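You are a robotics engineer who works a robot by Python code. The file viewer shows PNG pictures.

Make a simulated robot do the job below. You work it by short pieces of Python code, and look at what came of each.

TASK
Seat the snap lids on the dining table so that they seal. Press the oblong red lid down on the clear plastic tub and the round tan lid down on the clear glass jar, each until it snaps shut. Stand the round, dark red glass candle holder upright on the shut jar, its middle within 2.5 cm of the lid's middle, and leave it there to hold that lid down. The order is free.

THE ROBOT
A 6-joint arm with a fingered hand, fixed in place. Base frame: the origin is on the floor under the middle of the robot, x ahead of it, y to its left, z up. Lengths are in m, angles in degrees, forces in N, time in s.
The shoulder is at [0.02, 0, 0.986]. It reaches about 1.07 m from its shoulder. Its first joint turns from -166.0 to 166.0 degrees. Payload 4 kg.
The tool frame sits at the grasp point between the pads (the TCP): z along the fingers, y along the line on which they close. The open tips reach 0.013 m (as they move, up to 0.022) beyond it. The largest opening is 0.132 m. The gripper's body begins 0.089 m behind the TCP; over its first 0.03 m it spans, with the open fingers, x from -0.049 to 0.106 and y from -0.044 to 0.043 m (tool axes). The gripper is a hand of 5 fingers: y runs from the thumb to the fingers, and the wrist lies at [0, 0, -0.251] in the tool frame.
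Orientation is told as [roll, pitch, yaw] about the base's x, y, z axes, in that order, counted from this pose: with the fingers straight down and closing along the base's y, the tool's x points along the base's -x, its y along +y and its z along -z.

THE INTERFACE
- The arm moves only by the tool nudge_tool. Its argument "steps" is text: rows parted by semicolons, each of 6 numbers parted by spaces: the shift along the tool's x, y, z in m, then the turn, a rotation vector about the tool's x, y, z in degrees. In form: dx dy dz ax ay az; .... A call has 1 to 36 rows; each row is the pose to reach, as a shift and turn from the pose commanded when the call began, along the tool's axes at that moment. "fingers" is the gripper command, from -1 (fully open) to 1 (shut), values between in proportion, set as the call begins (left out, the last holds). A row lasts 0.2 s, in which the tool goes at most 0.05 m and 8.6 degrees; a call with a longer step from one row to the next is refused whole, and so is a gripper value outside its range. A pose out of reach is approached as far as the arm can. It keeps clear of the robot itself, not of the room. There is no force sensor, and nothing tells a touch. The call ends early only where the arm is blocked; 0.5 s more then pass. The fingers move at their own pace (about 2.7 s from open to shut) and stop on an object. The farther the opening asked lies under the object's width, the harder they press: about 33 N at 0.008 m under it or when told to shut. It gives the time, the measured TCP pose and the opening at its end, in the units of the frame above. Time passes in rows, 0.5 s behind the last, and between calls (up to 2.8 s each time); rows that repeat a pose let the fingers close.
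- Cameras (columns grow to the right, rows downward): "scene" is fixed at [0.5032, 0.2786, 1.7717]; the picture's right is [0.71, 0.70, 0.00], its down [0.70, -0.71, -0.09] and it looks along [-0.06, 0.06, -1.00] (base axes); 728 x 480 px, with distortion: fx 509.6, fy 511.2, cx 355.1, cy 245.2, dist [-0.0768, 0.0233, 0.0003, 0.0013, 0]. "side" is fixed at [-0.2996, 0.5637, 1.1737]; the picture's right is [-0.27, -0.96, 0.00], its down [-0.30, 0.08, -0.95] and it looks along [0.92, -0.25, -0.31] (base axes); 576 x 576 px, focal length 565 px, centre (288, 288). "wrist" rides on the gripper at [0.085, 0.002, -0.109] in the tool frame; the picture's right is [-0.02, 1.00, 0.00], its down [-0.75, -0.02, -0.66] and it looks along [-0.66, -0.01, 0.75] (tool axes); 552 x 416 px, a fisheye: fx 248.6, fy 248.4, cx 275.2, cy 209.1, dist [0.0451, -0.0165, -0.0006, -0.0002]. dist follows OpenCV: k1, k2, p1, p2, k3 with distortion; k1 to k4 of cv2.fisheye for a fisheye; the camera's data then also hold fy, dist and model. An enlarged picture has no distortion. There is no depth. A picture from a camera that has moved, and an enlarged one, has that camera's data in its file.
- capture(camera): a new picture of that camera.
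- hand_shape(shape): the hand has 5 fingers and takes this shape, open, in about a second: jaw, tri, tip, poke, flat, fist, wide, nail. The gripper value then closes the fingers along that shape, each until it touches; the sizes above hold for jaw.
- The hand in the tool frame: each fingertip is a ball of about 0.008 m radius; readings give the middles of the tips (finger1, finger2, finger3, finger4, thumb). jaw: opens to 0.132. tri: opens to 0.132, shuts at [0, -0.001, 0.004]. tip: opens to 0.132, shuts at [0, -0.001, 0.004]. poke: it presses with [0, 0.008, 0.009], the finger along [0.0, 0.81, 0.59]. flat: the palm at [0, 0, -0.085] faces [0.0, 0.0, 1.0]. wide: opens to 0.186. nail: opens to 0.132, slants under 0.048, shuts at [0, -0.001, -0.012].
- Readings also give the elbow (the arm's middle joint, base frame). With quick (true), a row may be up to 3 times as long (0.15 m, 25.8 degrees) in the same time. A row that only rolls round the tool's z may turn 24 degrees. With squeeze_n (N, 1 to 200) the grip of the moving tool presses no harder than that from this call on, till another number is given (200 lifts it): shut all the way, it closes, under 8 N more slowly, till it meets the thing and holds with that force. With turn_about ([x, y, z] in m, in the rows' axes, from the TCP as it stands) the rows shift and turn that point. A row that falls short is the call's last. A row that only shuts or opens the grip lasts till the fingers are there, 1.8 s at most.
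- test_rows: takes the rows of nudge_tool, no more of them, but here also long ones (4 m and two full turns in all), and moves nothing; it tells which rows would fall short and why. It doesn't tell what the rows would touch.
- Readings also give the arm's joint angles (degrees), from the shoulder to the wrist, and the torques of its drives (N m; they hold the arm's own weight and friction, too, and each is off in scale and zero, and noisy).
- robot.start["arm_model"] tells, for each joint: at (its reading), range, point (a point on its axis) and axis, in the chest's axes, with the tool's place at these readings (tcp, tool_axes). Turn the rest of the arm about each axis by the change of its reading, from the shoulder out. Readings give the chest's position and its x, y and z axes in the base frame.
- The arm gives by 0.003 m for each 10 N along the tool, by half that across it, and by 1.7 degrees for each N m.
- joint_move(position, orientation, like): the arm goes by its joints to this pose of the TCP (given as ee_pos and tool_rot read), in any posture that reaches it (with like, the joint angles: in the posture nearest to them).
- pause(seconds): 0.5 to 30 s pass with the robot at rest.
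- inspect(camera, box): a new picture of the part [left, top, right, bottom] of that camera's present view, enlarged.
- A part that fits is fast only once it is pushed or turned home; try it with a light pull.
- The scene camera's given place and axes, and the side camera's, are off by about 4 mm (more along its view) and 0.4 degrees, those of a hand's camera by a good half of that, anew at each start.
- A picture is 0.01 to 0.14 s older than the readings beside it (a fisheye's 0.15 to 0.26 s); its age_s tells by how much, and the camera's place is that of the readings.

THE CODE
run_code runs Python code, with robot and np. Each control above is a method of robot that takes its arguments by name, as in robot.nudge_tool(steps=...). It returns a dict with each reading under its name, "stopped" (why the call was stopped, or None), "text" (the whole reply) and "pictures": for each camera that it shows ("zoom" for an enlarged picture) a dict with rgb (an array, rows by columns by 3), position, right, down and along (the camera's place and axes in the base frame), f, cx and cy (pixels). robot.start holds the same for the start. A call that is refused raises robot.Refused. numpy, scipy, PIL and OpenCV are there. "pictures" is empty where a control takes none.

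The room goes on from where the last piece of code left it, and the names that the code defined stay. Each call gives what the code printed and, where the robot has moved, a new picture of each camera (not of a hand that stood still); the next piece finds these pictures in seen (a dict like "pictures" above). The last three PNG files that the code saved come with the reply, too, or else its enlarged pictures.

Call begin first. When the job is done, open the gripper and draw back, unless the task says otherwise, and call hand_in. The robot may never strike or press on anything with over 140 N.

Request:
begin()

```text
The code runs in /workdir/runs/start0.
t: 0.0
ee_pos: [0.2313, 0.3818, 1.0527]
tool_rot: [0.0, 0.0, 0.1]
width: 0.1319
shape: jaw
fingertips: [[0.035, 0.0732, 0.0045], [0.0115, 0.0739, 0.0054], [-0.0125, 0.0738, 0.0053], [-0.0353, 0.074, 0.0054], [-0.0001, -0.0761, 0.003]]
joint angles: [-61.1, 7.6, 0.0, 109.6, 0.0, 62.9, -28.9]
joint torques: [0.34, -15.2, 1.0, -9.02, 0.0, -0.01, 0.13]
elbow: [0.0696, 0.0875, 1.4315]
chest position: [0.0003, 0.0009, 0.9851]
chest axes: [[1.0, -0.0002, 0.0], [0.0002, 1.0, 0.0], [0.0, 0.0, 1.0]]
at 0 s; pictures: scene, wrist, side
```

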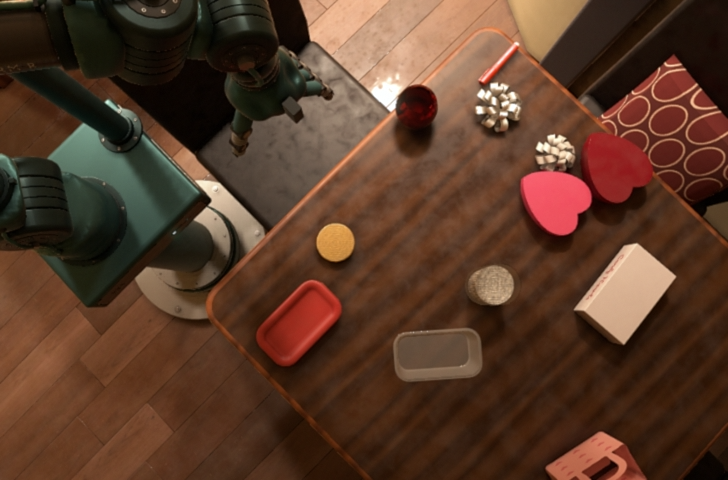

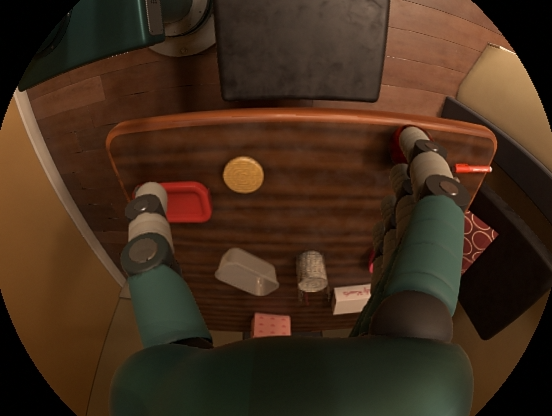

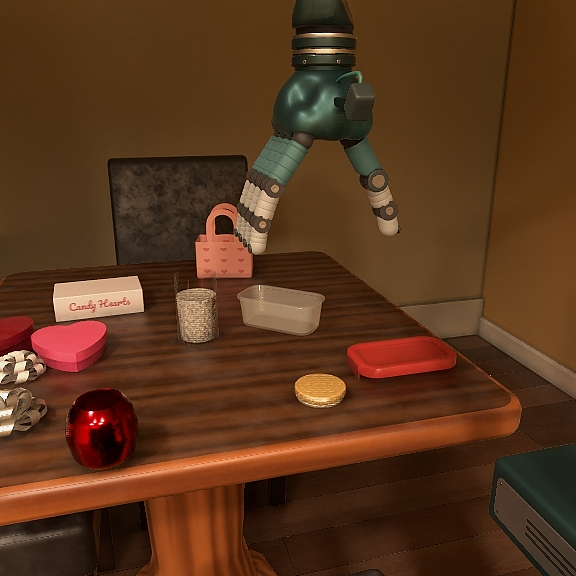

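```python
import json, cv2
from PIL import Image
print(robot.start.keys())
print(robot.start['arm_model'])
for k,v in robot.start['pictures'].items():
    print(k,{a:b for a,b in v.items() if a!='rgb'})
Z={}
def zoom(cam,box,name=None):
    r=robot.inspect(camera=cam,box=box)
    p=r['pictures']['zoom']
    if name:
        Z[name]=p
        Image.fromarray(p['rgb']).save(name+'.png')
    return p
p=zoom('scene',[245,210,375,375],'s_lids')
print({a:b for a,b in p.items() if a!='rgb'}, p['rgb'].shape)
p=zoom('scene',[380,255,530,395],'s_tub')
p=zoom('scene',[376,70,456,150],'s_candle')
```

```text
dict_keys(['stopped', 'text', 't', 'ee_pos', 'tool_rot', 'width', 'shape', 'fingertips', 'joint angles', 'joint torques', 'elbow', 'chest position', 'chest axes', 'pictures', 'arm_model'])
{'at': [-61.06, 7.56, 0.0, 109.58, 0.0, 62.86, -28.93], 'range': [[-164.0, 164.0], [-84.0, 118.0], [0.0, 0.0], [2.0, 147.0], [-84.0, 84.0], [-115.0, 115.0], [-172.0, 172.0]], 'point': [[0.02, 0.0, -0.1761], [0.02, 0.0, 0.0], [0.0287, 0.0157, 0.1352], [0.0683, 0.0873, 0.4455], [0.1949, 0.3162, 0.3568], [0.2311, 0.3817, 0.3184], [0.2311, 0.3817, 0.2484]], 'axis': [[0.0, 0.0, -1.0], [-0.8751, 0.484, 0.0], [0.0, 0.0, 0.0], [-0.8751, 0.484, 0.0], [-0.2207, -0.3991, -0.89], [-0.8751, 0.4839, 0.0], [0.0, 0.0001, -1.0]], 'slides': [False, False, False, False, False, False, False], 'tcp': [0.2311, 0.3817, 0.0671], 'tool_axes': [[-1.0, 0.0001, 0.0], [0.0001, 1.0, 0.0001], [0.0, 0.0001, -1.0]]}
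scene {'position': array([0.5032, 0.2786, 1.7717]), 'right': array([0.7115, 0.7027, 0.    ]), 'down': array([ 0.6998, -0.7086, -0.0903]), 'along': array([-0.0634,  0.0642, -0.9959]), 'f': 509.6, 'cx': 355.1, 'cy': 245.2, 'fy': 511.2, 'dist': array([-0.0768,  0.0233,  0.0003,  0.0013,  0.    ]), 'model': 'radial', 'age_s': 0.084}
wrist {'position': array([0.1471, 0.3832, 1.1608]), 'right': array([2.000e-02, 9.998e-01, 1.000e-04]), 'down': array([ 0.7534, -0.0151,  0.6574]), 'along': array([ 0.6572, -0.013 , -0.7536]), 'f': 248.6, 'cx': 275.2, 'cy': 209.1, 'fy': 248.4, 'dist': array([ 0.0451, -0.0165, -0.0006, -0.0002]), 'model': 'fisheye', 'age_s': 0.211}
side {'position': array([-0.2996,  0.5637,  1.1737]), 'right': array([-0.267 , -0.9637,  0.    ]), 'down': array([-0.3023,  0.0837, -0.9495]), 'along': array([ 0.9151, -0.2535, -0.3136]), 'f': 564.6, 'cx': 288.0, 'cy': 288.0, 'age_s': 0.075}
{'position': array([0.5032, 0.2786, 1.7717]), 'right': array([0.7115, 0.7027, 0.    ]), 'down': array([ 0.6998, -0.7086, -0.0903]), 'along': array([-0.0634,  0.0642, -0.9959]), 'f': 1472.3, 'cx': 495.7, 'cy': 101.7, 'age_s': 0.084} (479, 728, 3)
at 0 s; pictures: s_lids.png, s_tub.png, s_candle.png
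```

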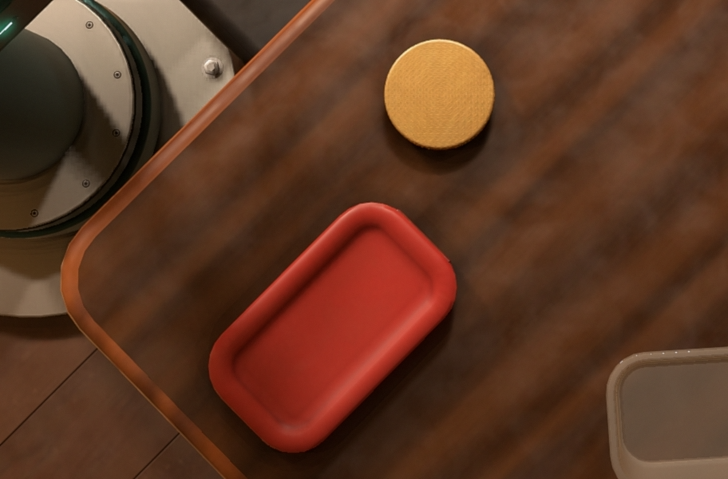

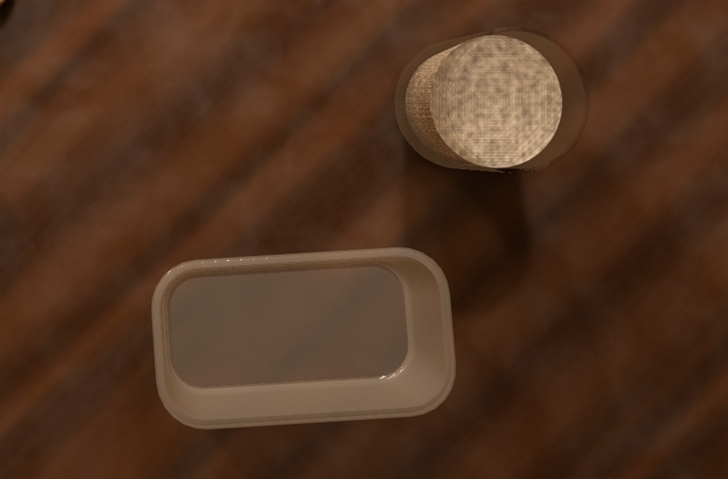

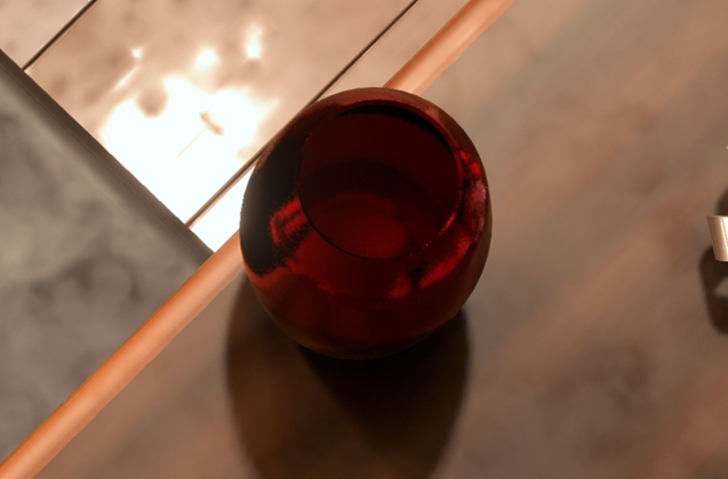

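```python
p=zoom('side',[280,290,470,480],'d_lids')
print({a:b for a,b in p.items() if a!='rgb'}, p['rgb'].shape)
p=zoom('side',[165,230,335,400],'d_tub')
p=zoom('side',[50,375,155,480],'d_candle')
```

```text
{'position': array([-0.2996,  0.5637,  1.1737]), 'right': array([-0.267 , -0.9637,  0.    ]), 'down': array([-0.3023,  0.0837, -0.9495]), 'along': array([ 0.9151, -0.2535, -0.3136]), 'f': 1711.5, 'cx': 24.3, 'cy': -6.1, 'age_s': 0.075} (576, 576, 3)
at 0 s; pictures: d_lids.png, d_tub.png, d_candle.png
```

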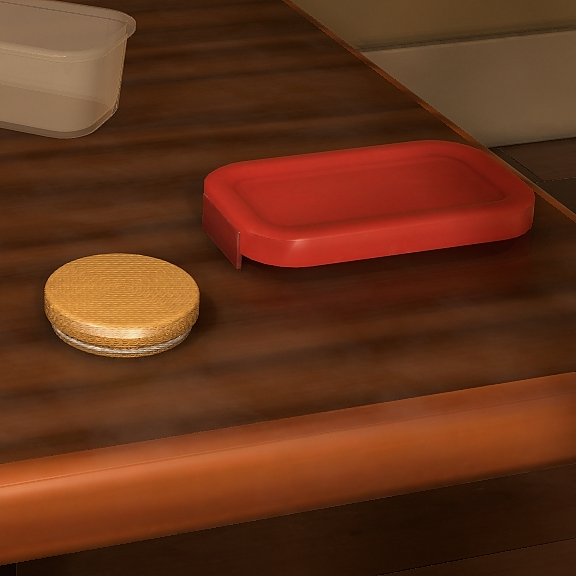

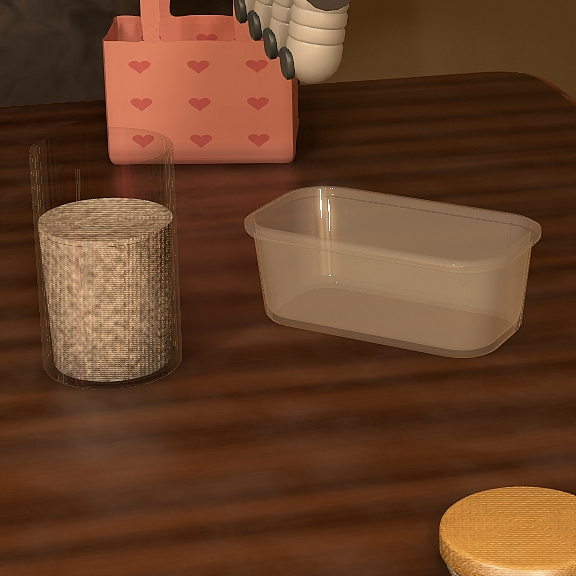

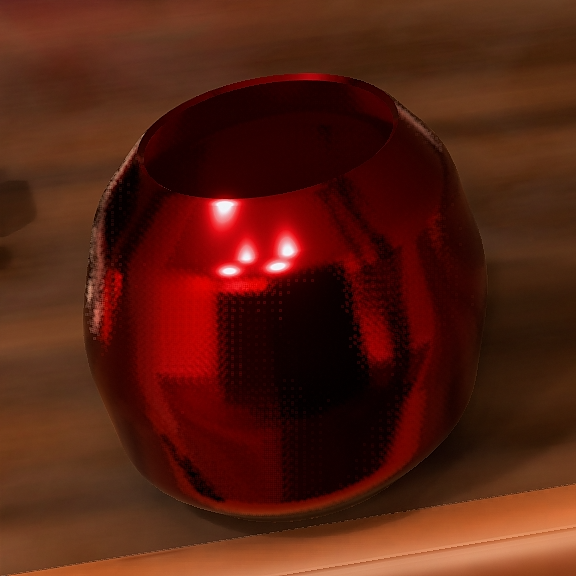

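```python
def ray(p,u,v):
    f=p['f'];fy=p.get('fy',f)
    x=(u-p['cx'])/f;y=(v-p['cy'])/fy
    m=p.get('model')
    if m=='radial':
        K=np.array([[f,0,p['cx']],[0,fy,p['cy']],[0,0,1]])
        x,y=cv2.undistortPoints(np.array([[[u,v]]],float),K,np.array(p['dist'],float))[0,0]
    elif m=='fisheye':
        K=np.array([[f,0,p['cx']],[0,fy,p['cy']],[0,0,1]])
        x,y=cv2.fisheye.undistortPoints(np.array([[[u,v]]],float),K,np.array(p['dist'],float))[0,0]
    d=x*np.array(p['right'])+y*np.array(p['down'])+np.array(p['along'])
    return np.array(p['position']),d/np.linalg.norm(d)
def onz(p,u,v,z):
    o,d=ray(p,u,v);return o+d*(z-o[2])/d[2]
def tri(*obs):
    A=np.zeros((3,3));b=np.zeros(3);R=[]
    for p,u,v in obs:
        o,d=ray(p,u,v);M=np.eye(3)-np.outer(d,d);A+=M;b+=M@o;R.append((o,M))
    X=np.linalg.solve(A,b)
    return X,[np.linalg.norm(M@(X-o)) for o,M in R]
def proj(p,X):
    X=np.atleast_2d(X)-np.array(p['position'])
    c=np.stack([X@np.array(p['right']),X@np.array(p['down']),X@np.array(p['along'])],1)
    f=p['f'];fy=p.get('fy',f);m=p.get('model')
    K=np.array([[f,0,p['cx']],[0,fy,p['cy']],[0,0,1]])
    if m=='radial':
        return cv2.projectPoints(c,np.zeros(3),np.zeros(3),K,np.array(p['dist'],float))[0][:,0]
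    if m=='fisheye':
        return cv2.fisheye.projectPoints(c[None],np.zeros(3),np.zeros(3),K,np.array(p['dist'],float))[0][0]
    return np.stack([f*c[:,0]/c[:,2]+p['cx'],fy*c[:,1]/c[:,2]+p['cy']],1)
np.set_printoptions(precision=4,suppress=True)
print('tan top',tri((Z['s_lids'],439.5,94),(Z['d_lids'],122,290)))
print('jar fill',tri((Z['s_tub'],497,101),(Z['d_tub'],106,218)))
print('candle top',tri((Z['s_candle'],381,181),(Z['d_candle'],268,137)))
print('tub',tri((Z['s_tub'],303,338),(Z['d_tub'],393,226)))
print('red',tri((Z['s_lids'],333,327),(Z['d_lids'],368,187)))
p=zoom('side',[340,300,465,425],'d_red')
p=zoom('side',[272,342,368,438],'d_tan')
p=zoom('side',[150,260,246,356],'d_jar')
```

```text
tan top (array([0.4085, 0.3189, 0.7746]), [np.float64(0.0008573316063088142), np.float64(0.0008573316063088375)])
jar fill (array([0.6765, 0.466 , 0.8424]), [np.float64(0.00040792610660678316), np.float64(0.00040792610660681666)])
candle top (array([0.3356, 0.6216, 0.8362]), [np.float64(8.73974709491576e-05), np.float64(8.739747094901304e-05)])
tub (array([0.6943, 0.3028, 0.8168]), [np.float64(0.00038701731329471284), np.float64(0.00038701731329461293)])
red (array([0.4686, 0.1584, 0.7831]), [np.float64(0.0009131351763642996), np.float64(0.0009131351763642343)])
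at 0 s; pictures: d_red.png, d_tan.png, d_jar.png
```

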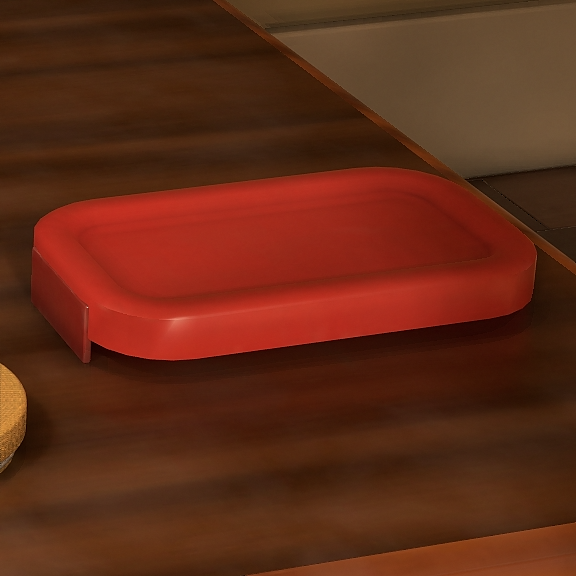

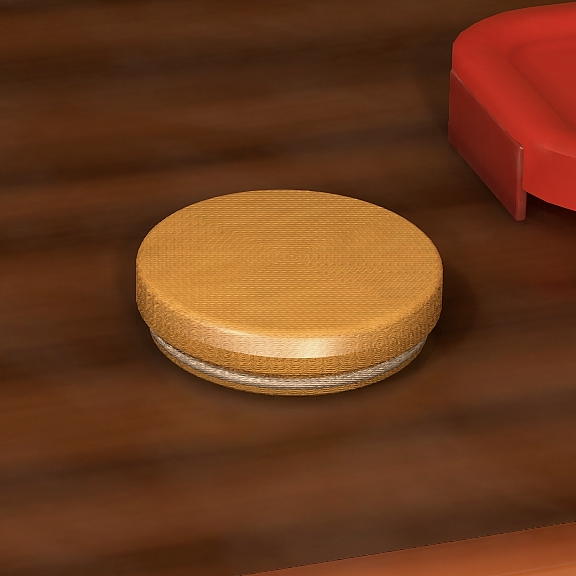

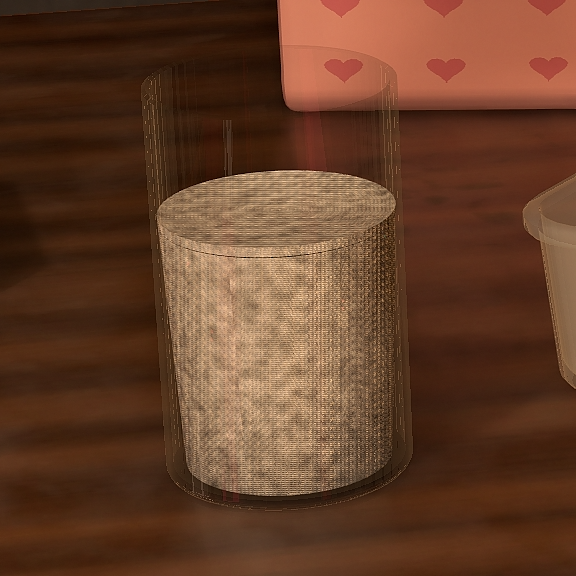

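```python
p=zoom('scene',[300,207,370,277],'s_tan')
p=zoom('scene',[248,272,352,374],'s_red')
p=zoom('scene',[378,315,498,395],'s_tub2')
p=zoom('scene',[452,245,532,325],'s_jar')
```

```text
at 0 s; pictures: s_red.png, s_tub2.png, s_jar.png
```

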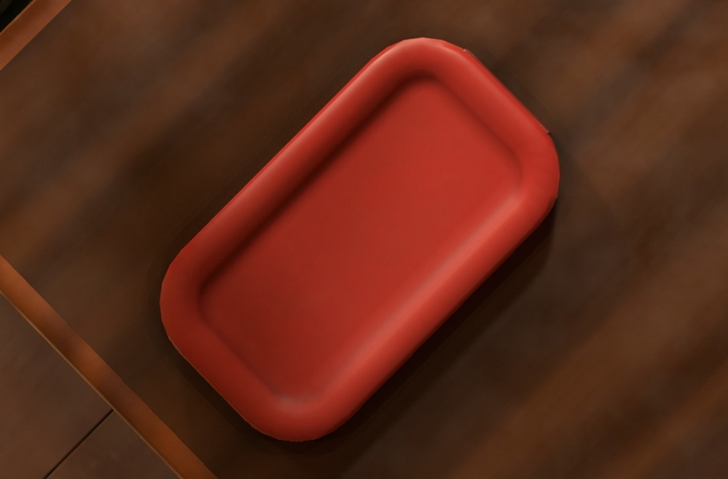

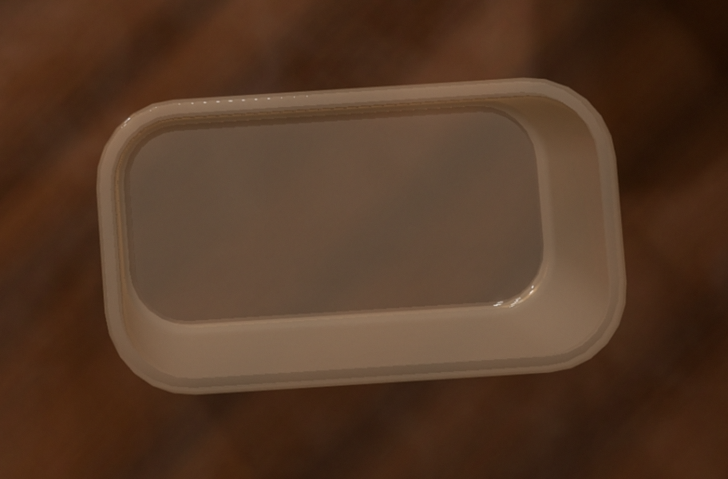

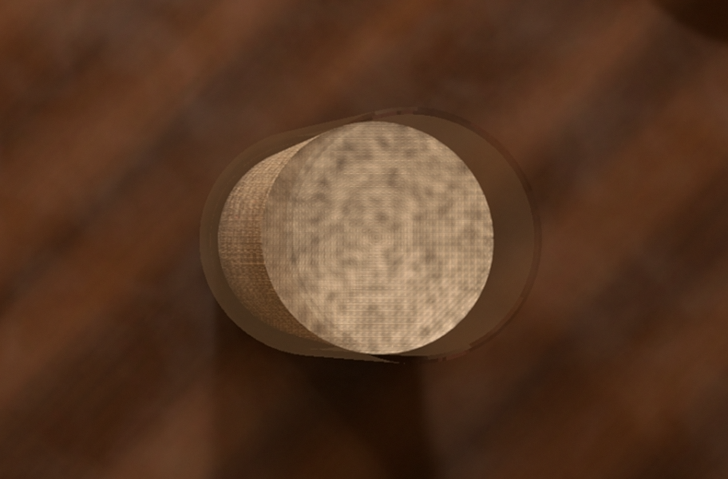

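```python
from scipy.optimize import least_squares
def circ(c,r,n=200):
    t=np.linspace(0,2*np.pi,n)
    return np.stack([c[0]+r*np.cos(t),c[1]+r*np.sin(t),np.full(n,c[2])],1)
def rrect(c,a,b,r,yaw,n=25):
    P=[]
    for k,(sx,sy) in enumerate([(1,1),(-1,1),(-1,-1),(1,-1)]):
        t=np.linspace(k*np.pi/2,(k+1)*np.pi/2,n)
        P.append(np.stack([sx*(a-r)+r*np.cos(t),sy*(b-r)+r*np.sin(t)],1))
    P=np.vstack(P+[P[0][:1]])
    y=np.radians(yaw);R=np.array([[np.cos(y),-np.sin(y)],[np.sin(y),np.cos(y)]])
    P=P@R.T+np.array(c[:2])
    return np.c_[P,np.full(len(P),c[2])]
def pdist(poly,pts):
    pts=np.array(pts,float);A=poly[:-1];B=poly[1:];D=B-A
    out=[]
    for q in pts:
        t=np.clip(((q-A)*D).sum(1)/np.maximum((D*D).sum(1),1e-12),0,1)
        E=A+t[:,None]*D-q;d=np.linalg.norm(E,axis=1);i=d.argmin()
        out.append(d[i]*np.sign(D[i,0]*E[i,1]-D[i,1]*E[i,0]))
    return np.array(out)
def overlay(p,curves,name,gain=1.0):
    im=np.clip(p['rgb'].astype(float)*gain,0,255).astype(np.uint8).copy()
    cols=[(0,255,0),(0,255,255),(255,255,0),(255,0,255),(80,120,255)]
    for i,c in enumerate(curves):
        uv=proj(p,c)
        cv2.polylines(im,[np.round(uv*16).astype(np.int32)],False,cols[i%5],1,cv2.LINE_AA,4)
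    Image.fromarray(im).save(name+'.png')
def fitc(obs,x0):
    f=lambda x:np.concatenate([pdist(proj(p,circ(x[:3],x[3])),pts) for p,pts in obs])
    s=least_squares(f,x0,x_scale=0.001);return s.x,np.round(s.fun,1)
print('fill',fitc([(Z['s_jar'],[(262,238),(493,238),(375,121),(380,354)]),(Z['d_jar'],[(157,217),(395,205),(280,170),(270,253)])],[.6765,.466,.8424,.033]))
print('rim',fitc([(Z['s_jar'],[(542,235),(415,107),(420,362),(505,146),(505,325)]),(Z['d_jar'],[(141,88),(398,75),(280,45),(300,112)])],[.6765,.466,.88,.036]))
print('base',fitc([(Z['s_jar'],[(200,240),(235,157),(235,322)]),(Z['d_jar'],[(166,468),(412,455),(290,511)])],[.6765,.466,.755,.036]))
print('tan',fitc([(Z['s_lids'],[(385,94),(494,94),(440,40),(440,149)]),(Z['d_tan'],[(136,265),(442,265),(289,190),(289,341)])],[.4085,.3189,.7746,.036]))
Image.fromarray(np.clip(Z['d_jar']['rgb']*2.2,0,255).astype(np.uint8)).save('a.png')
Image.fromarray(np.clip(Z['s_jar']['rgb']*2.2,0,255).astype(np.uint8)).save('b.png')
p=zoom('side',[232,258,332,358],'d_tub2')
```

```text
fill (array([0.6764, 0.4662, 0.8409, 0.0356]), array([ 1.2,  0.1, -0.4,  0.4,  1.1, -0.2, -3.3, -3.3]))
rim (array([0.6754, 0.466 , 0.8827, 0.0375]), array([-0.7,  1.2,  0.6, -0.6,  0.8, -0.7, -1.4,  1.4,  1.5]))
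base (array([0.6771, 0.4663, 0.7584, 0.0375]), array([ 1.2, -0.5,  0.9,  0.2, -1.4, -0.4]))
tan (array([0.4084, 0.3184, 0.7744, 0.0378]), array([ 2.8, -0.8, -0.1,  1.6,  1.1, -0.3, -2.2, -2.2]))
at 0 s; pictures: a.png, b.png, d_tub2.png
```

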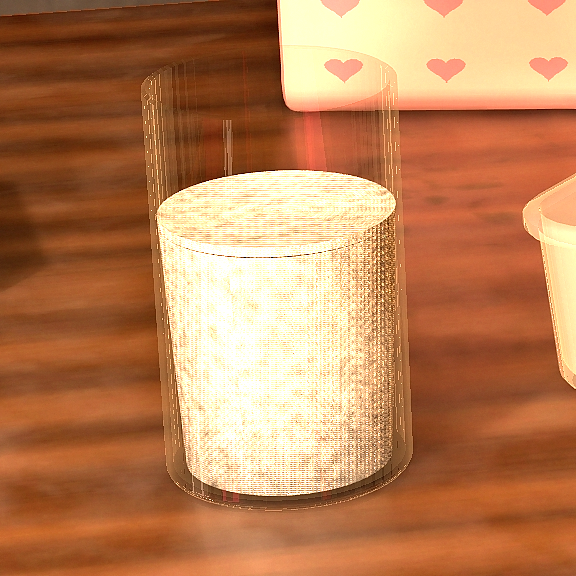

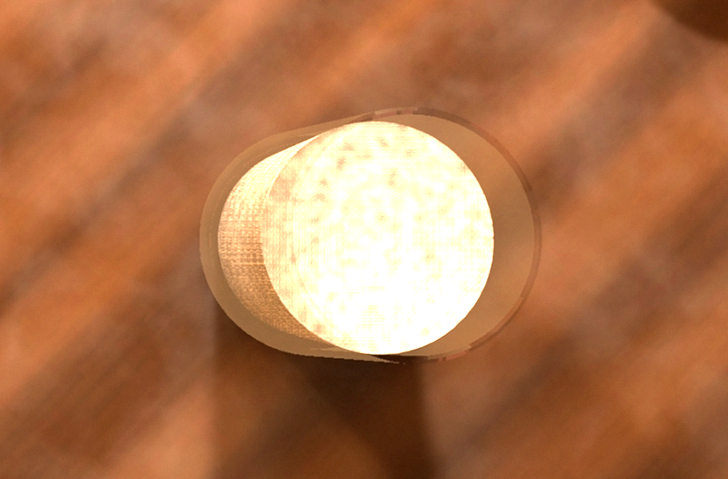

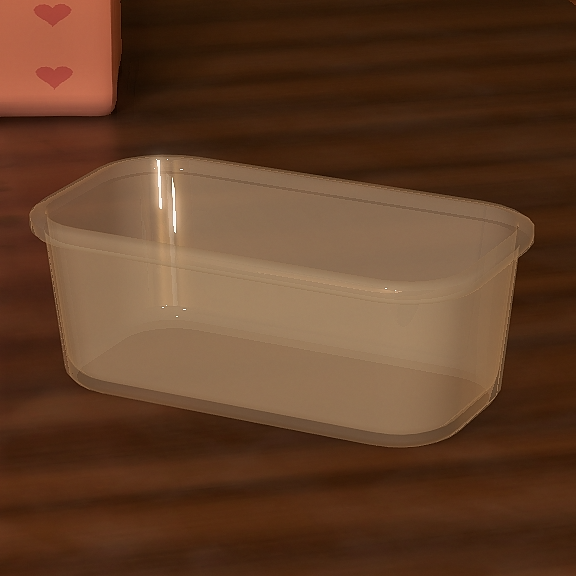

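```python
def fitr(obs,x0):
    f=lambda x:np.concatenate([pdist(proj(p,rrect(x[:3],x[3],x[4],x[5],x[6])),pts) for p,pts in obs])
    s=least_squares(f,x0,x_scale=[0.001]*6+[1]);return s.x,np.round(s.fun,1)
tubS=[(200,98),(350,88),(500,78),(617,170),(624,270),(530,373),(370,383),(210,393),(104,290),(98,200),(122,122),(590,100),(600,348),(130,368)]
tubD=[(30,217),(534,232),(260,166),(400,189),(80,179),(170,156)]
xt,res=fitr([(Z['s_tub2'],tubS),(Z['d_tub2'],tubD)],[.6943,.3028,.8168,.082,.047,.025,48]);print(xt,res)
xb,res=fitr([(Z['s_tub2'],[(220,122),(440,111),(540,200),(440,307),(220,321),(128,230),(520,128),(528,285),(148,305),(142,143)]),(Z['d_tub2'],[(120,400),(250,423),(360,443),(470,420),(66,367),(420,446)])],[.6943,.3028,.757,.072,.037,.02,48]);print(xb,res)
redS=[(220,211),(300,128),(360,66),(420,38),(500,85),(559,170),(500,265),(400,365),(300,441),(220,393),(161,305),(190,358)]
redD=[(34,240),(536,250),(200,186),(300,174),(380,167),(480,200)]
xr,res=fitr([(Z['s_red'],redS),(Z['d_red'],redD)],[.4686,.1584,.78,.087,.05,.028,90]);print(xr,res)
overlay(Z['s_red'],[rrect(xr[:3],*xr[3:])],'a')
overlay(Z['d_red'],[rrect(xr[:3],*xr[3:]),rrect(xr[:3]-[0,0,.012],*xr[3:]),rrect([xr[0],xr[1],.757],*xr[3:])],'b')
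overlay(Z['d_tub2'],[rrect(xt[:3],*xt[3:]),rrect(xb[:3],*xb[3:])],'c')
```

```text
[ 0.6938  0.3035  0.8184  0.0815  0.0456  0.0262 48.2252] [ 0.7  0.2 -0.3 -0.9  0.4 -0.3 -0.1  0.2  0.5  0.6 -0.  -1.3  0.7  0.8
  0.7 -2.  -1.5 -0.3  1.   0.4]
[ 0.6954  0.304   0.7574  0.0698  0.0323  0.0203 48.1512] [ -1.    1.7   4.1  -0.5  -0.8   1.4   4.2   1.8  -0.2   0.3  -2.4  -0.3
   1.   -2.  -10.2  -0. ]
[ 0.4681  0.1595  0.7842  0.0847  0.049   0.0292 89.9598] [ 1.5 -0.4 -1.6  1.8 -0.5  0.1 -0.7  0.5 -0.   0.3  2.7  3.4 -0.8 -4.3
  0.4 -0.   0.3 -2. ]
at 0 s; pictures: a.png, b.png, c.png
```

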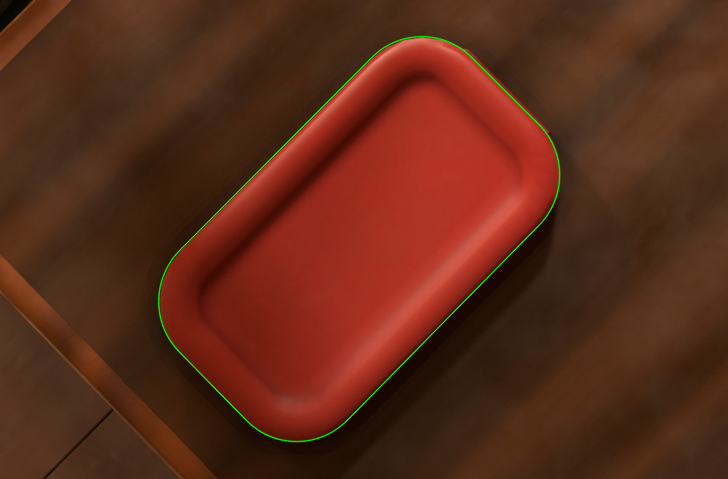

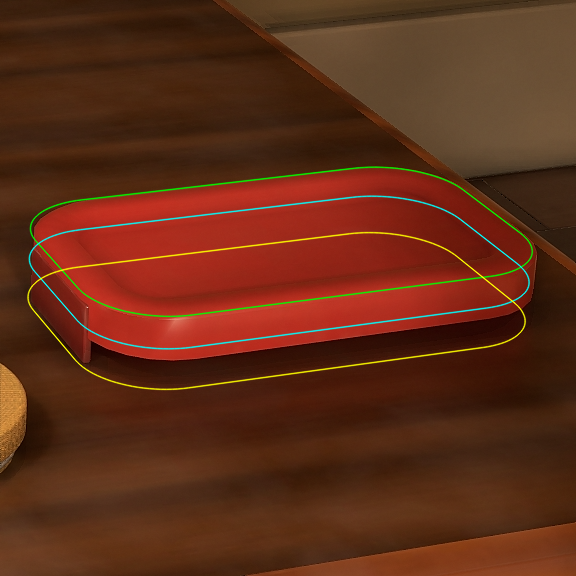

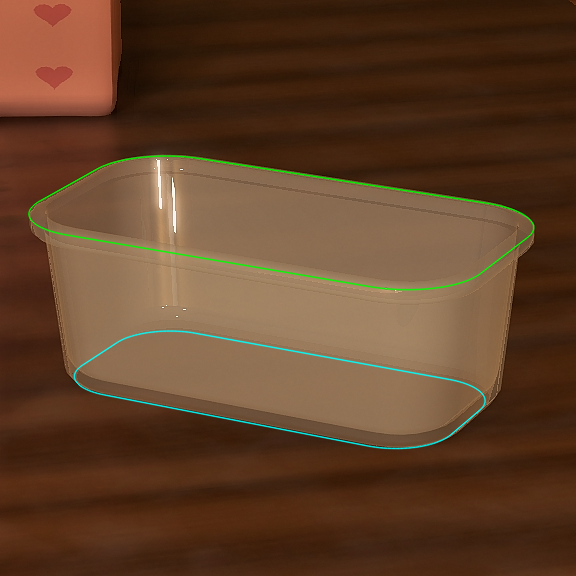

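```python
from scipy.spatial.transform import Rotation as Rot
R0=np.diag([-1.,1,-1])
def Rof(rpy): return Rot.from_euler('xyz',rpy,degrees=True).as_matrix()@R0
def rpyof(R): return Rot.from_matrix(R@R0.T).as_euler('xyz',degrees=True)
S={'p':np.array([0.2311,0.3817,1.0522]),'R':Rof([0,0,0.]),'last':robot.start}
def rows_to(p,R,step=0.03,astep=6,hold=1):
    p=np.array(p,float)
    d=S['R'].T@(p-S['p']); rv=Rot.from_matrix(S['R'].T@R).as_rotvec(degrees=True)
    n=int(max(1,np.ceil(np.linalg.norm(d)/step),np.ceil(np.linalg.norm(rv)/astep)))
    return d,rv,n
def fmt(rows): return '; '.join(' '.join('%.5f'%v for v in r) for r in rows)
def show(r):
    print('t',r['t'],'pos',r['ee_pos'],'rot',r['tool_rot'],'w',r['width'],'err',np.round((np.array(r['ee_pos'])-S['p'])*1000,1),'stop',r['stopped'])
def go(p=None,rpy=None,step=0.03,astep=6,hold=1,quiet=False,**kw):
    p=S['p'].copy() if p is None else np.array(p,float)
    R=S['R'] if rpy is None else (Rof(rpy) if np.ndim(rpy)==1 else rpy)
    while True:
        d,rv,n=rows_to(p,R,step,astep)
        m=min(n,36-hold)
        rows=[np.r_[d,rv]*(i+1)/n for i in range(m)]
        if m==n: rows+= [rows[-1]]*hold
        r=robot.nudge_tool(steps=fmt(rows),**kw)
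        S['p']=S['p']+S['R']@rows[-1][:3]; S['R']=S['R']@Rot.from_rotvec(rows[-1][3:],degrees=True).as_matrix()
        S['last']=r
        if r['stopped']:
            print('STOPPED',r['text']);return r
        if m==n:break
    if not quiet: show(r)
    return r
def grip(v,hold=3,**kw):
    r=robot.nudge_tool(steps=fmt([np.zeros(6)]*hold),fingers=v,**kw);S['last']=r
    print('grip',v,'w',r['width'],np.array(r['fingertips']).round(4).tolist(),r['stopped']);return r
for v in [-0.6,-0.4,-0.15]:
    r=grip(v)
print(r['text'])
r=robot.hand_shape(shape='tri');print(r['text'])
for v in [-0.6,-0.4,-0.15]:
    r=grip(v)
```

```text
grip -0.6 w 0.1032 [[0.0356, 0.0599, 0.005], [0.0124, 0.0613, 0.0052], [-0.0122, 0.061, 0.0045], [-0.0352, 0.0614, 0.0055], [-0.0003, -0.0615, 0.0034]] None
grip -0.4 w 0.0925 [[0.0353, 0.0542, 0.0044], [0.012, 0.0544, 0.0044], [-0.0122, 0.0543, 0.0052], [-0.0349, 0.0544, 0.005], [-0.0001, -0.0559, 0.0033]] None
grip -0.15 w 0.0761 [[0.0346, 0.0443, 0.0053], [0.0119, 0.0453, 0.006], [-0.0119, 0.0453, 0.0051], [-0.0348, 0.045, 0.005], [-0.0006, -0.0485, 0.0031]] None
t: 4.8
ee_pos: [0.2312, 0.3818, 1.0527]
tool_rot: [0.0, 0.0, 0.1]
width: 0.0761
shape: jaw
fingertips: [[0.0346, 0.0443, 0.0053], [0.0119, 0.0453, 0.006], [-0.0119, 0.0453, 0.0051], [-0.0348, 0.045, 0.005], [-0.0006, -0.0485, 0.0031]]
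joint angles: [-61.1, 7.6, 0.0, 109.6, 0.0, 62.9, -28.9]
joint torques: [0.4, -15.25, 0.98, -8.87, 0.0, -0.03, 0.12]
elbow: [0.0696, 0.0875, 1.4315]
joints allow a turn about the tool's z of: [200.0, -140.0]
chest position: [0.0003, 0.0009, 0.9851]
chest axes: [[1.0, 0.0, 0.0], [0.0, 1.0, 0.0], [0.0, 0.0, 1.0]]
t: 5.7
ee_pos: [0.2312, 0.3818, 1.0527]
tool_rot: [0.0, 0.0, 0.1]
width: 0.1302
shape: tri
fingertips: [[0.0351, 0.0989, -0.0092], [0.0119, 0.0732, 0.0046], [-0.0125, 0.0728, 0.0051], [-0.0353, 0.0994, -0.0089], [0.001, -0.0735, 0.0039]]
joint angles: [-61.1, 7.6, 0.0, 109.6, 0.0, 62.9, -28.9]
joint torques: [0.31, -15.4, 0.92, -8.96, -0.01, -0.05, 0.12]
elbow: [0.0696, 0.0875, 1.4315]
chest position: [0.0003, 0.0009, 0.9851]
chest axes: [[1.0, 0.0, 0.0], [0.0, 1.0, 0.0], [0.0, 0.0, 1.0]]
grip -0.6 w 0.1016 [[0.0348, 0.1015, -0.0116], [0.0119, 0.0604, 0.0062], [-0.0115, 0.0599, 0.0063], [-0.0347, 0.1023, -0.013], [0.0001, -0.0623, 0.0043]] None
grip -0.4 w 0.0913 [[0.035, 0.0979, -0.0083], [0.0119, 0.0539, 0.0046], [-0.0121, 0.0543, 0.0051], [-0.0353, 0.0979, -0.0088], [0.0005, -0.0558, 0.0029]] None
grip -0.15 w 0.0756 [[0.0351, 0.1016, -0.0122], [0.0118, 0.0449, 0.0052], [-0.0123, 0.0453, 0.0048], [-0.0355, 0.1022, -0.0114], [0.0002, -0.0487, 0.0032]] None
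at 11 s; pictures: scene, wrist, side
```

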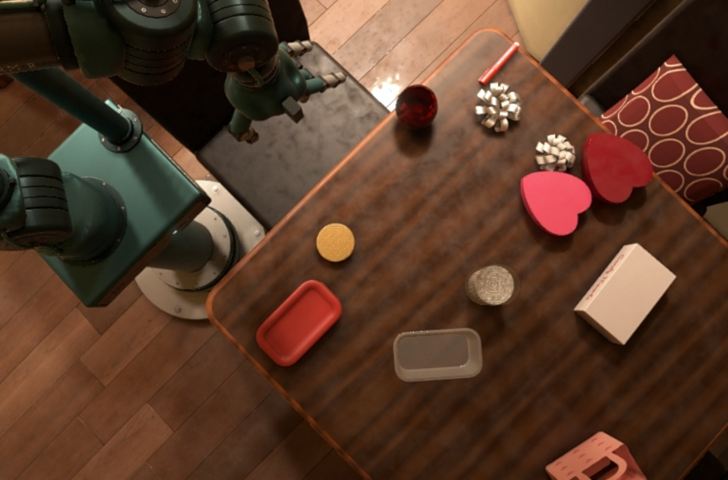

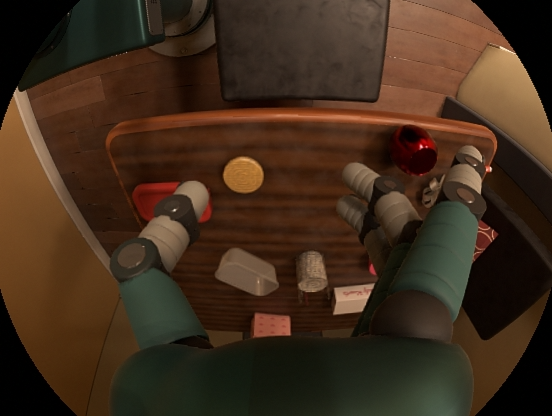

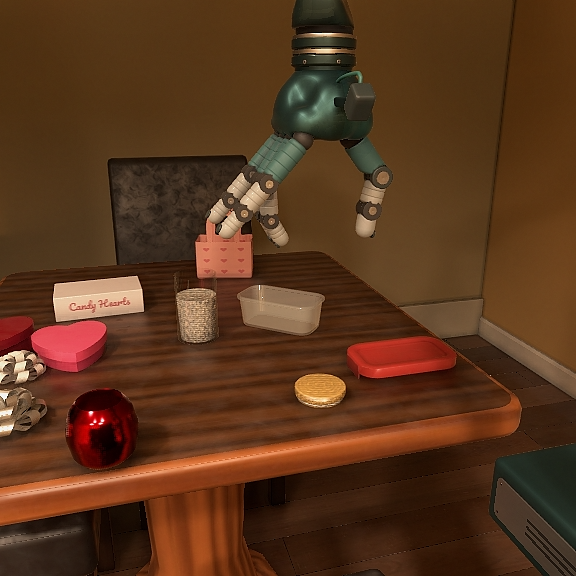

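```python
r=robot.hand_shape(shape='jaw')
r=grip(-1)
go([0.4084,0.3184,0.95],[0,0,0])
def wz(X,half,name,cam='wrist'):
    c=robot.capture(camera=cam)['pictures'][cam]
    u,v=proj(c,X)[0]
    H,W=c['rgb'].shape[:2]
    hx=half*W/H
    box=[int(max(0,u-hx)),int(max(0,v-half)),int(min(W,u+hx)),int(min(H,v+half))]
    p=zoom(cam,box,name); p['pose']=(np.array(S['last']['ee_pos']),np.array(S['last']['tool_rot']))
    return p
TAN=np.array([0.4084,0.3184,0.7744])
p=wz(TAN,50,'w_tan1');overlay(p,[circ(TAN,.0378)],'a')
print({a:b for a,b in p.items() if a!='rgb'}, p['rgb'].shape)
go([0.4084,0.3184,0.83],[0,0,0])
p=wz(TAN,75,'w_tan2');overlay(p,[circ(TAN,.0378)],'b')
```

```text
grip -1 w 0.131 [[0.0353, 0.0736, 0.0047], [0.0118, 0.0725, 0.0055], [-0.0119, 0.0734, 0.0053], [-0.0357, 0.0736, 0.0038], [-0.0005, -0.0755, 0.0033]] None
t 14.4 pos [0.4082, 0.3167, 0.9512] rot [0.0, 0.1, 0.1] w 0.1318 err [-0.2 -1.7  1.2] stop None
{'position': array([0.3235, 0.3183, 1.0598]), 'right': array([0.0213, 0.9998, 0.0009]), 'down': array([ 0.754 , -0.0166,  0.6568]), 'along': array([ 0.6565, -0.0133, -0.7542]), 'f': 892.0, 'cx': 272.2, 'cy': 708.8, 'age_s': 0.218, 'pose': (array([0.4082, 0.3167, 0.9512]), array([0. , 0.1, 0.1]))} (552, 552, 3)
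t 15.6 pos [0.4078, 0.3175, 0.8291] rot [0.0, 0.0, 0.1] w 0.1318 err [-0.6 -0.9 -0.9] stop None
at 16 s; pictures: scene, wrist, side, a.png, w_tan2.png, b.png
```

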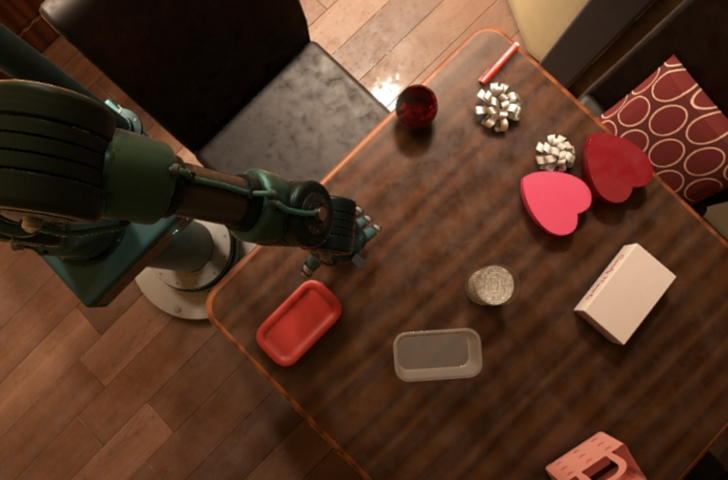

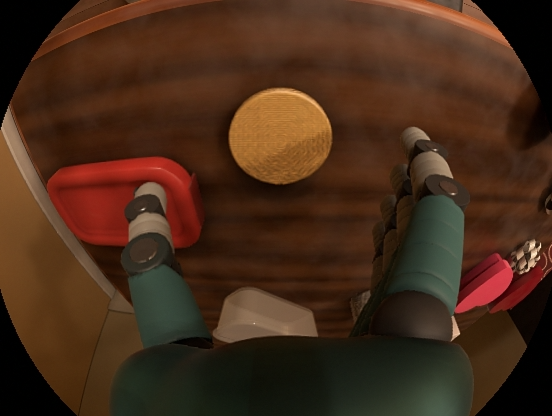

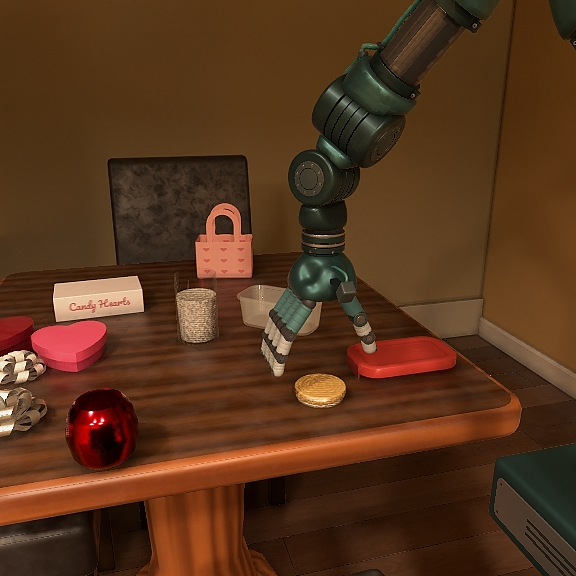

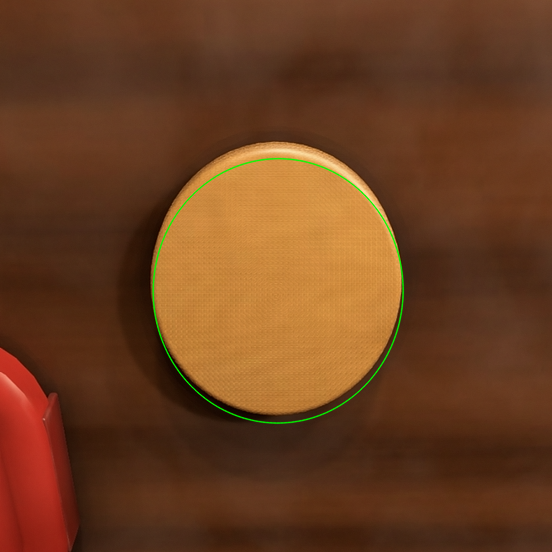

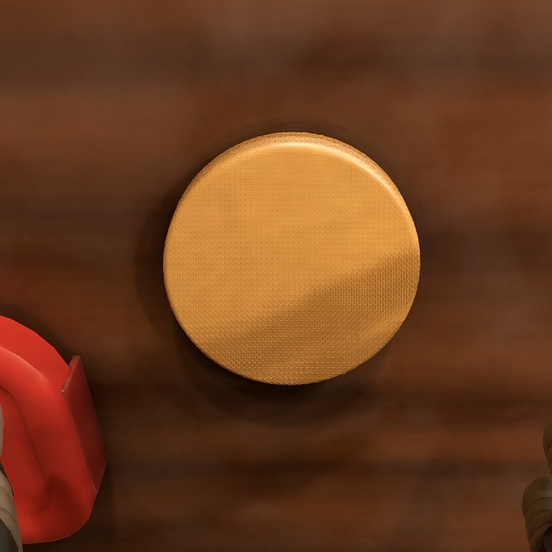

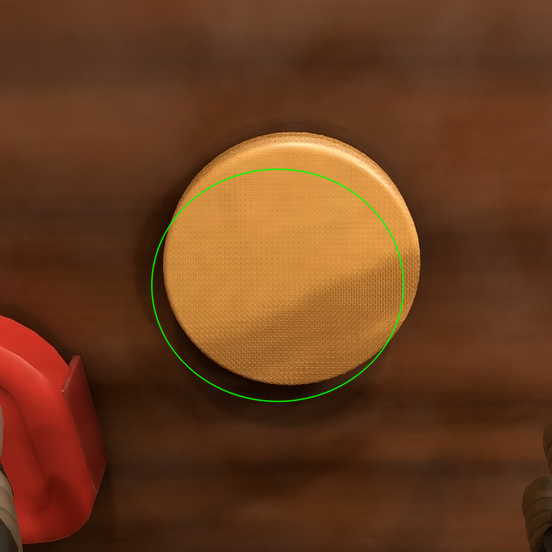

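```python
print({a:b for a,b in Z['w_tan2'].items() if a!='rgb'})
r=robot.pause(seconds=1);S['last']=r;show(r)
p=wz(TAN,75,'w_tan3');overlay(p,[circ(TAN,.0378)],'b')
print({a:b for a,b in p.items() if a!='rgb'})
print({a:b for a,b in seen['wrist'].items() if a!='rgb'})
overlay(seen['wrist'],[circ(TAN,.0378),rrect(xr[:3],*xr[3:])],'c')
```

```text
{'position': array([0.3229, 0.3203, 0.9391]), 'right': array([0.0219, 0.9998, 0.0014]), 'down': array([ 0.7539, -0.0175,  0.6568]), 'along': array([ 0.6567, -0.0133, -0.7541]), 'f': 595.0, 'cx': 278.1, 'cy': 444.9, 'age_s': 0.219, 'pose': (array([0.4078, 0.3175, 0.8291]), array([0. , 0. , 0.1]))}
t 16.6 pos [0.4077, 0.3174, 0.8295] rot [0.0, 0.0, 0.1] w 0.1318 err [-0.7 -1.  -0.5] stop None
{'position': array([0.3227, 0.3201, 0.9394]), 'right': array([0.0218, 0.9998, 0.0018]), 'down': array([ 0.7537, -0.0177,  0.6571]), 'along': array([ 0.657 , -0.013 , -0.7538]), 'f': 595.0, 'cx': 278.1, 'cy': 444.9, 'age_s': 0.22, 'pose': (array([0.4077, 0.3174, 0.8295]), array([0. , 0. , 0.1]))}
{'position': array([0.3229, 0.3203, 0.9391]), 'right': array([0.0219, 0.9998, 0.0014]), 'down': array([ 0.7539, -0.0175,  0.6568]), 'along': array([ 0.6567, -0.0133, -0.7541]), 'f': 248.6, 'cx': 275.2, 'cy': 209.1, 'fy': 248.4, 'dist': array([ 0.0451, -0.0165, -0.0006, -0.0002]), 'model': 'fisheye', 'age_s': 0.219}
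at 17 s; pictures: scene, wrist, side, w_tan3.png, b.png, c.png
```

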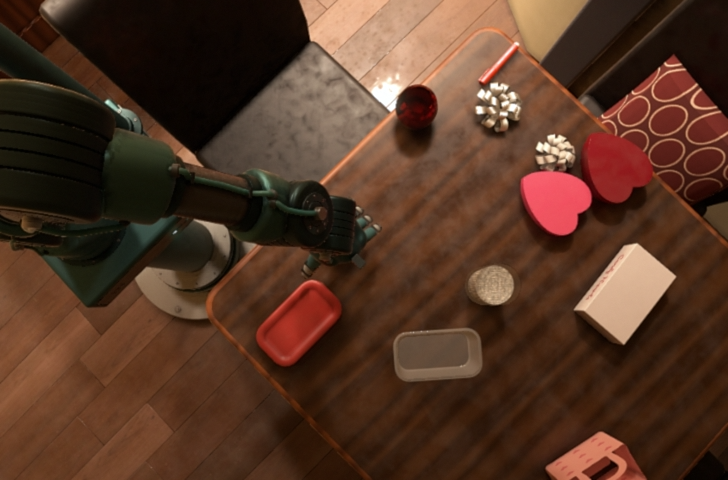

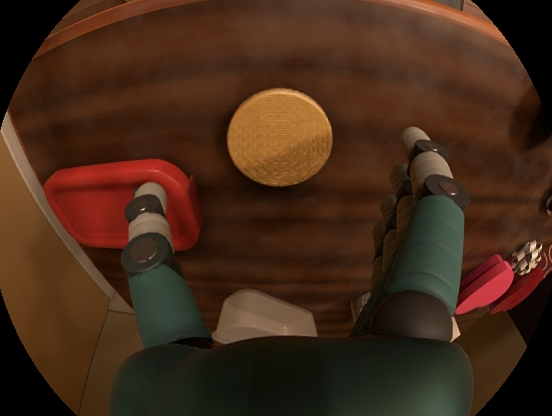

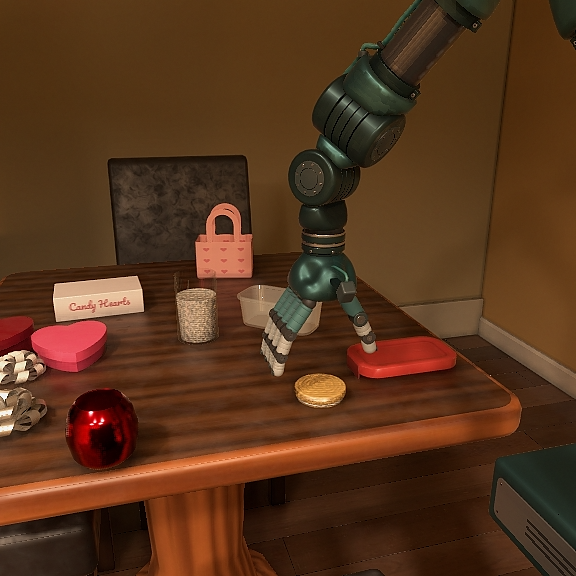

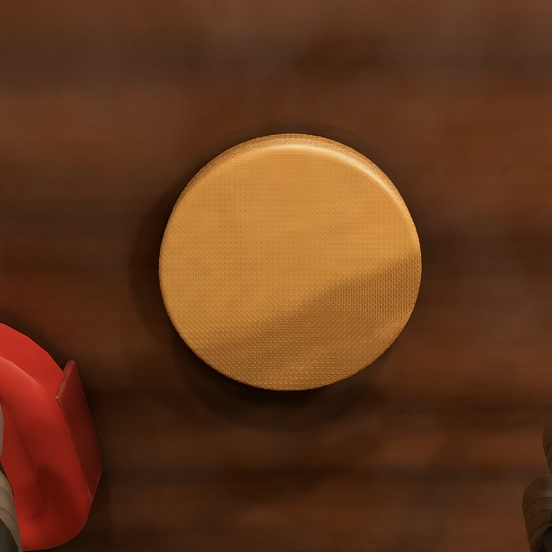

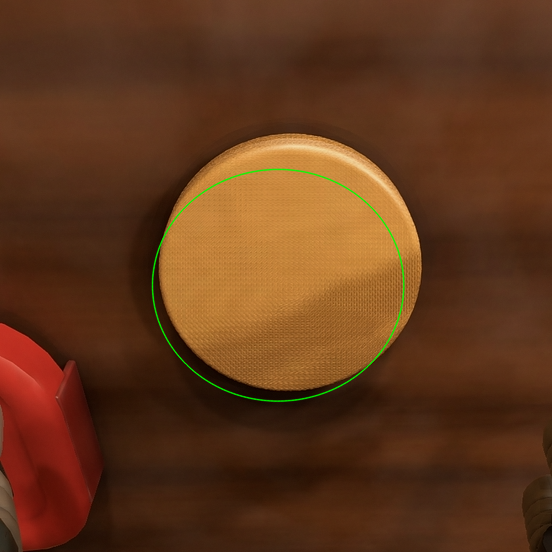

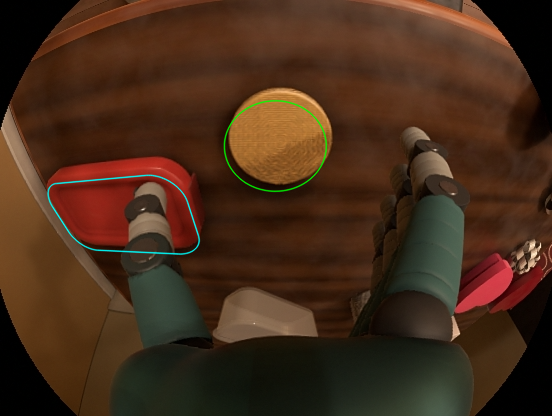

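```python
def settle(s=1.0):
    r=robot.pause(seconds=s);S['last']=r;return r
views=[Z['w_tan3']]
poses=[([0.4084,0.3184,0.93],0),([0.35,0.3184,0.86],0),([0.4084,0.3184,0.86],60),([0.4084,0.3184,0.85],120),([0.4084,0.3184,0.86],-50),([0.44,0.37,0.86],0)]
for i,(P,yw) in enumerate(poses):
    t=robot.test_rows(steps=fmt([np.r_[rows_to(P,Rof([0,0,yw]))[:2]]]))
    print(t['text'][:200])
    go(P,[0,0,yw],astep=8);settle()
    views.append(wz(TAN,75,'v%d'%i))
im=np.vstack([np.hstack([cv2.resize(v['rgb'],(368,368)) for v in views[1:4]]),np.hstack([cv2.resize(v['rgb'],(368,368)) for v in views[4:7]])])
Image.fromarray(im).save('a.png')
```

```text
every row is in reach
fingertips at the last pose, as now bent (base frame): [[0.373, 0.392, 0.925], [0.396, 0.391, 0.925], [0.42, 0.391, 0.925], [0.443, 0.392, 0.925], [0.408, 0.242, 0.927]]
t 17.7 pos [0.4072, 0.3175, 0.9305] rot [0.1, -0.1, 0.1] w 0.1318 err [-1.2 -0.9  0.5] stop None
every row is in reach
fingertips at the last pose, as now bent (base frame): [[0.315, 0.392, 0.855], [0.338, 0.391, 0.855], [0.362, 0.391, 0.855], [0.385, 0.392, 0.855], [0.35, 0.242, 0.857]]
t 20.2 pos [0.3519, 0.3174, 0.8617] rot [0.0, 0.0, 0.1] w 0.1318 err [ 1.9 -1.   1.7] stop None
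every row is in reach
fingertips at the last pose, as now bent (base frame): [[0.327, 0.325, 0.855], [0.339, 0.345, 0.855], [0.351, 0.365, 0.855], [0.362, 0.386, 0.855], [0.474, 0.28, 0.857]]
t 23.2 pos [0.4067, 0.3195, 0.8614] rot [0.2, -0.2, 60.0] w 0.1318 err [-1.7  1.1  1.4] stop None
every row is in reach
fingertips at the last pose, as now bent (base frame): [[0.362, 0.251, 0.845], [0.351, 0.272, 0.845], [0.339, 0.292, 0.845], [0.327, 0.312, 0.845], [0.474, 0.356, 0.847]]
t 26.2 pos [0.4075, 0.3176, 0.8493] rot [0.0, -0.1, 120.1] w 0.1318 err [-0.9 -0.8 -0.7] stop None
every row is in reach
fingertips at the last pose, as now bent (base frame): [[0.443, 0.393, 0.855], [0.457, 0.375, 0.855], [0.472, 0.356, 0.855], [0.488, 0.339, 0.855], [0.35, 0.27, 0.857]]
t 32.0 pos [0.408, 0.3184, 0.8594] rot [0.1, 0.0, -50.1] w 0.1318 err [-0.4  0.  -0.6] stop None
every row is in reach
fingertips at the last pose, as now bent (base frame): [[0.405, 0.444, 0.855], [0.428, 0.443, 0.855], [0.452, 0.443, 0.855], [0.475, 0.444, 0.855], [0.44, 0.294, 0.857]]
t 34.8 pos [0.4401, 0.3696, 0.8605] rot [-0.2, 0.1, 0.0] w 0.1318 err [ 0.1 -0.4  0.5] stop None
at 36 s; pictures: scene, wrist, side, v4.png, v5.png, a.png
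```

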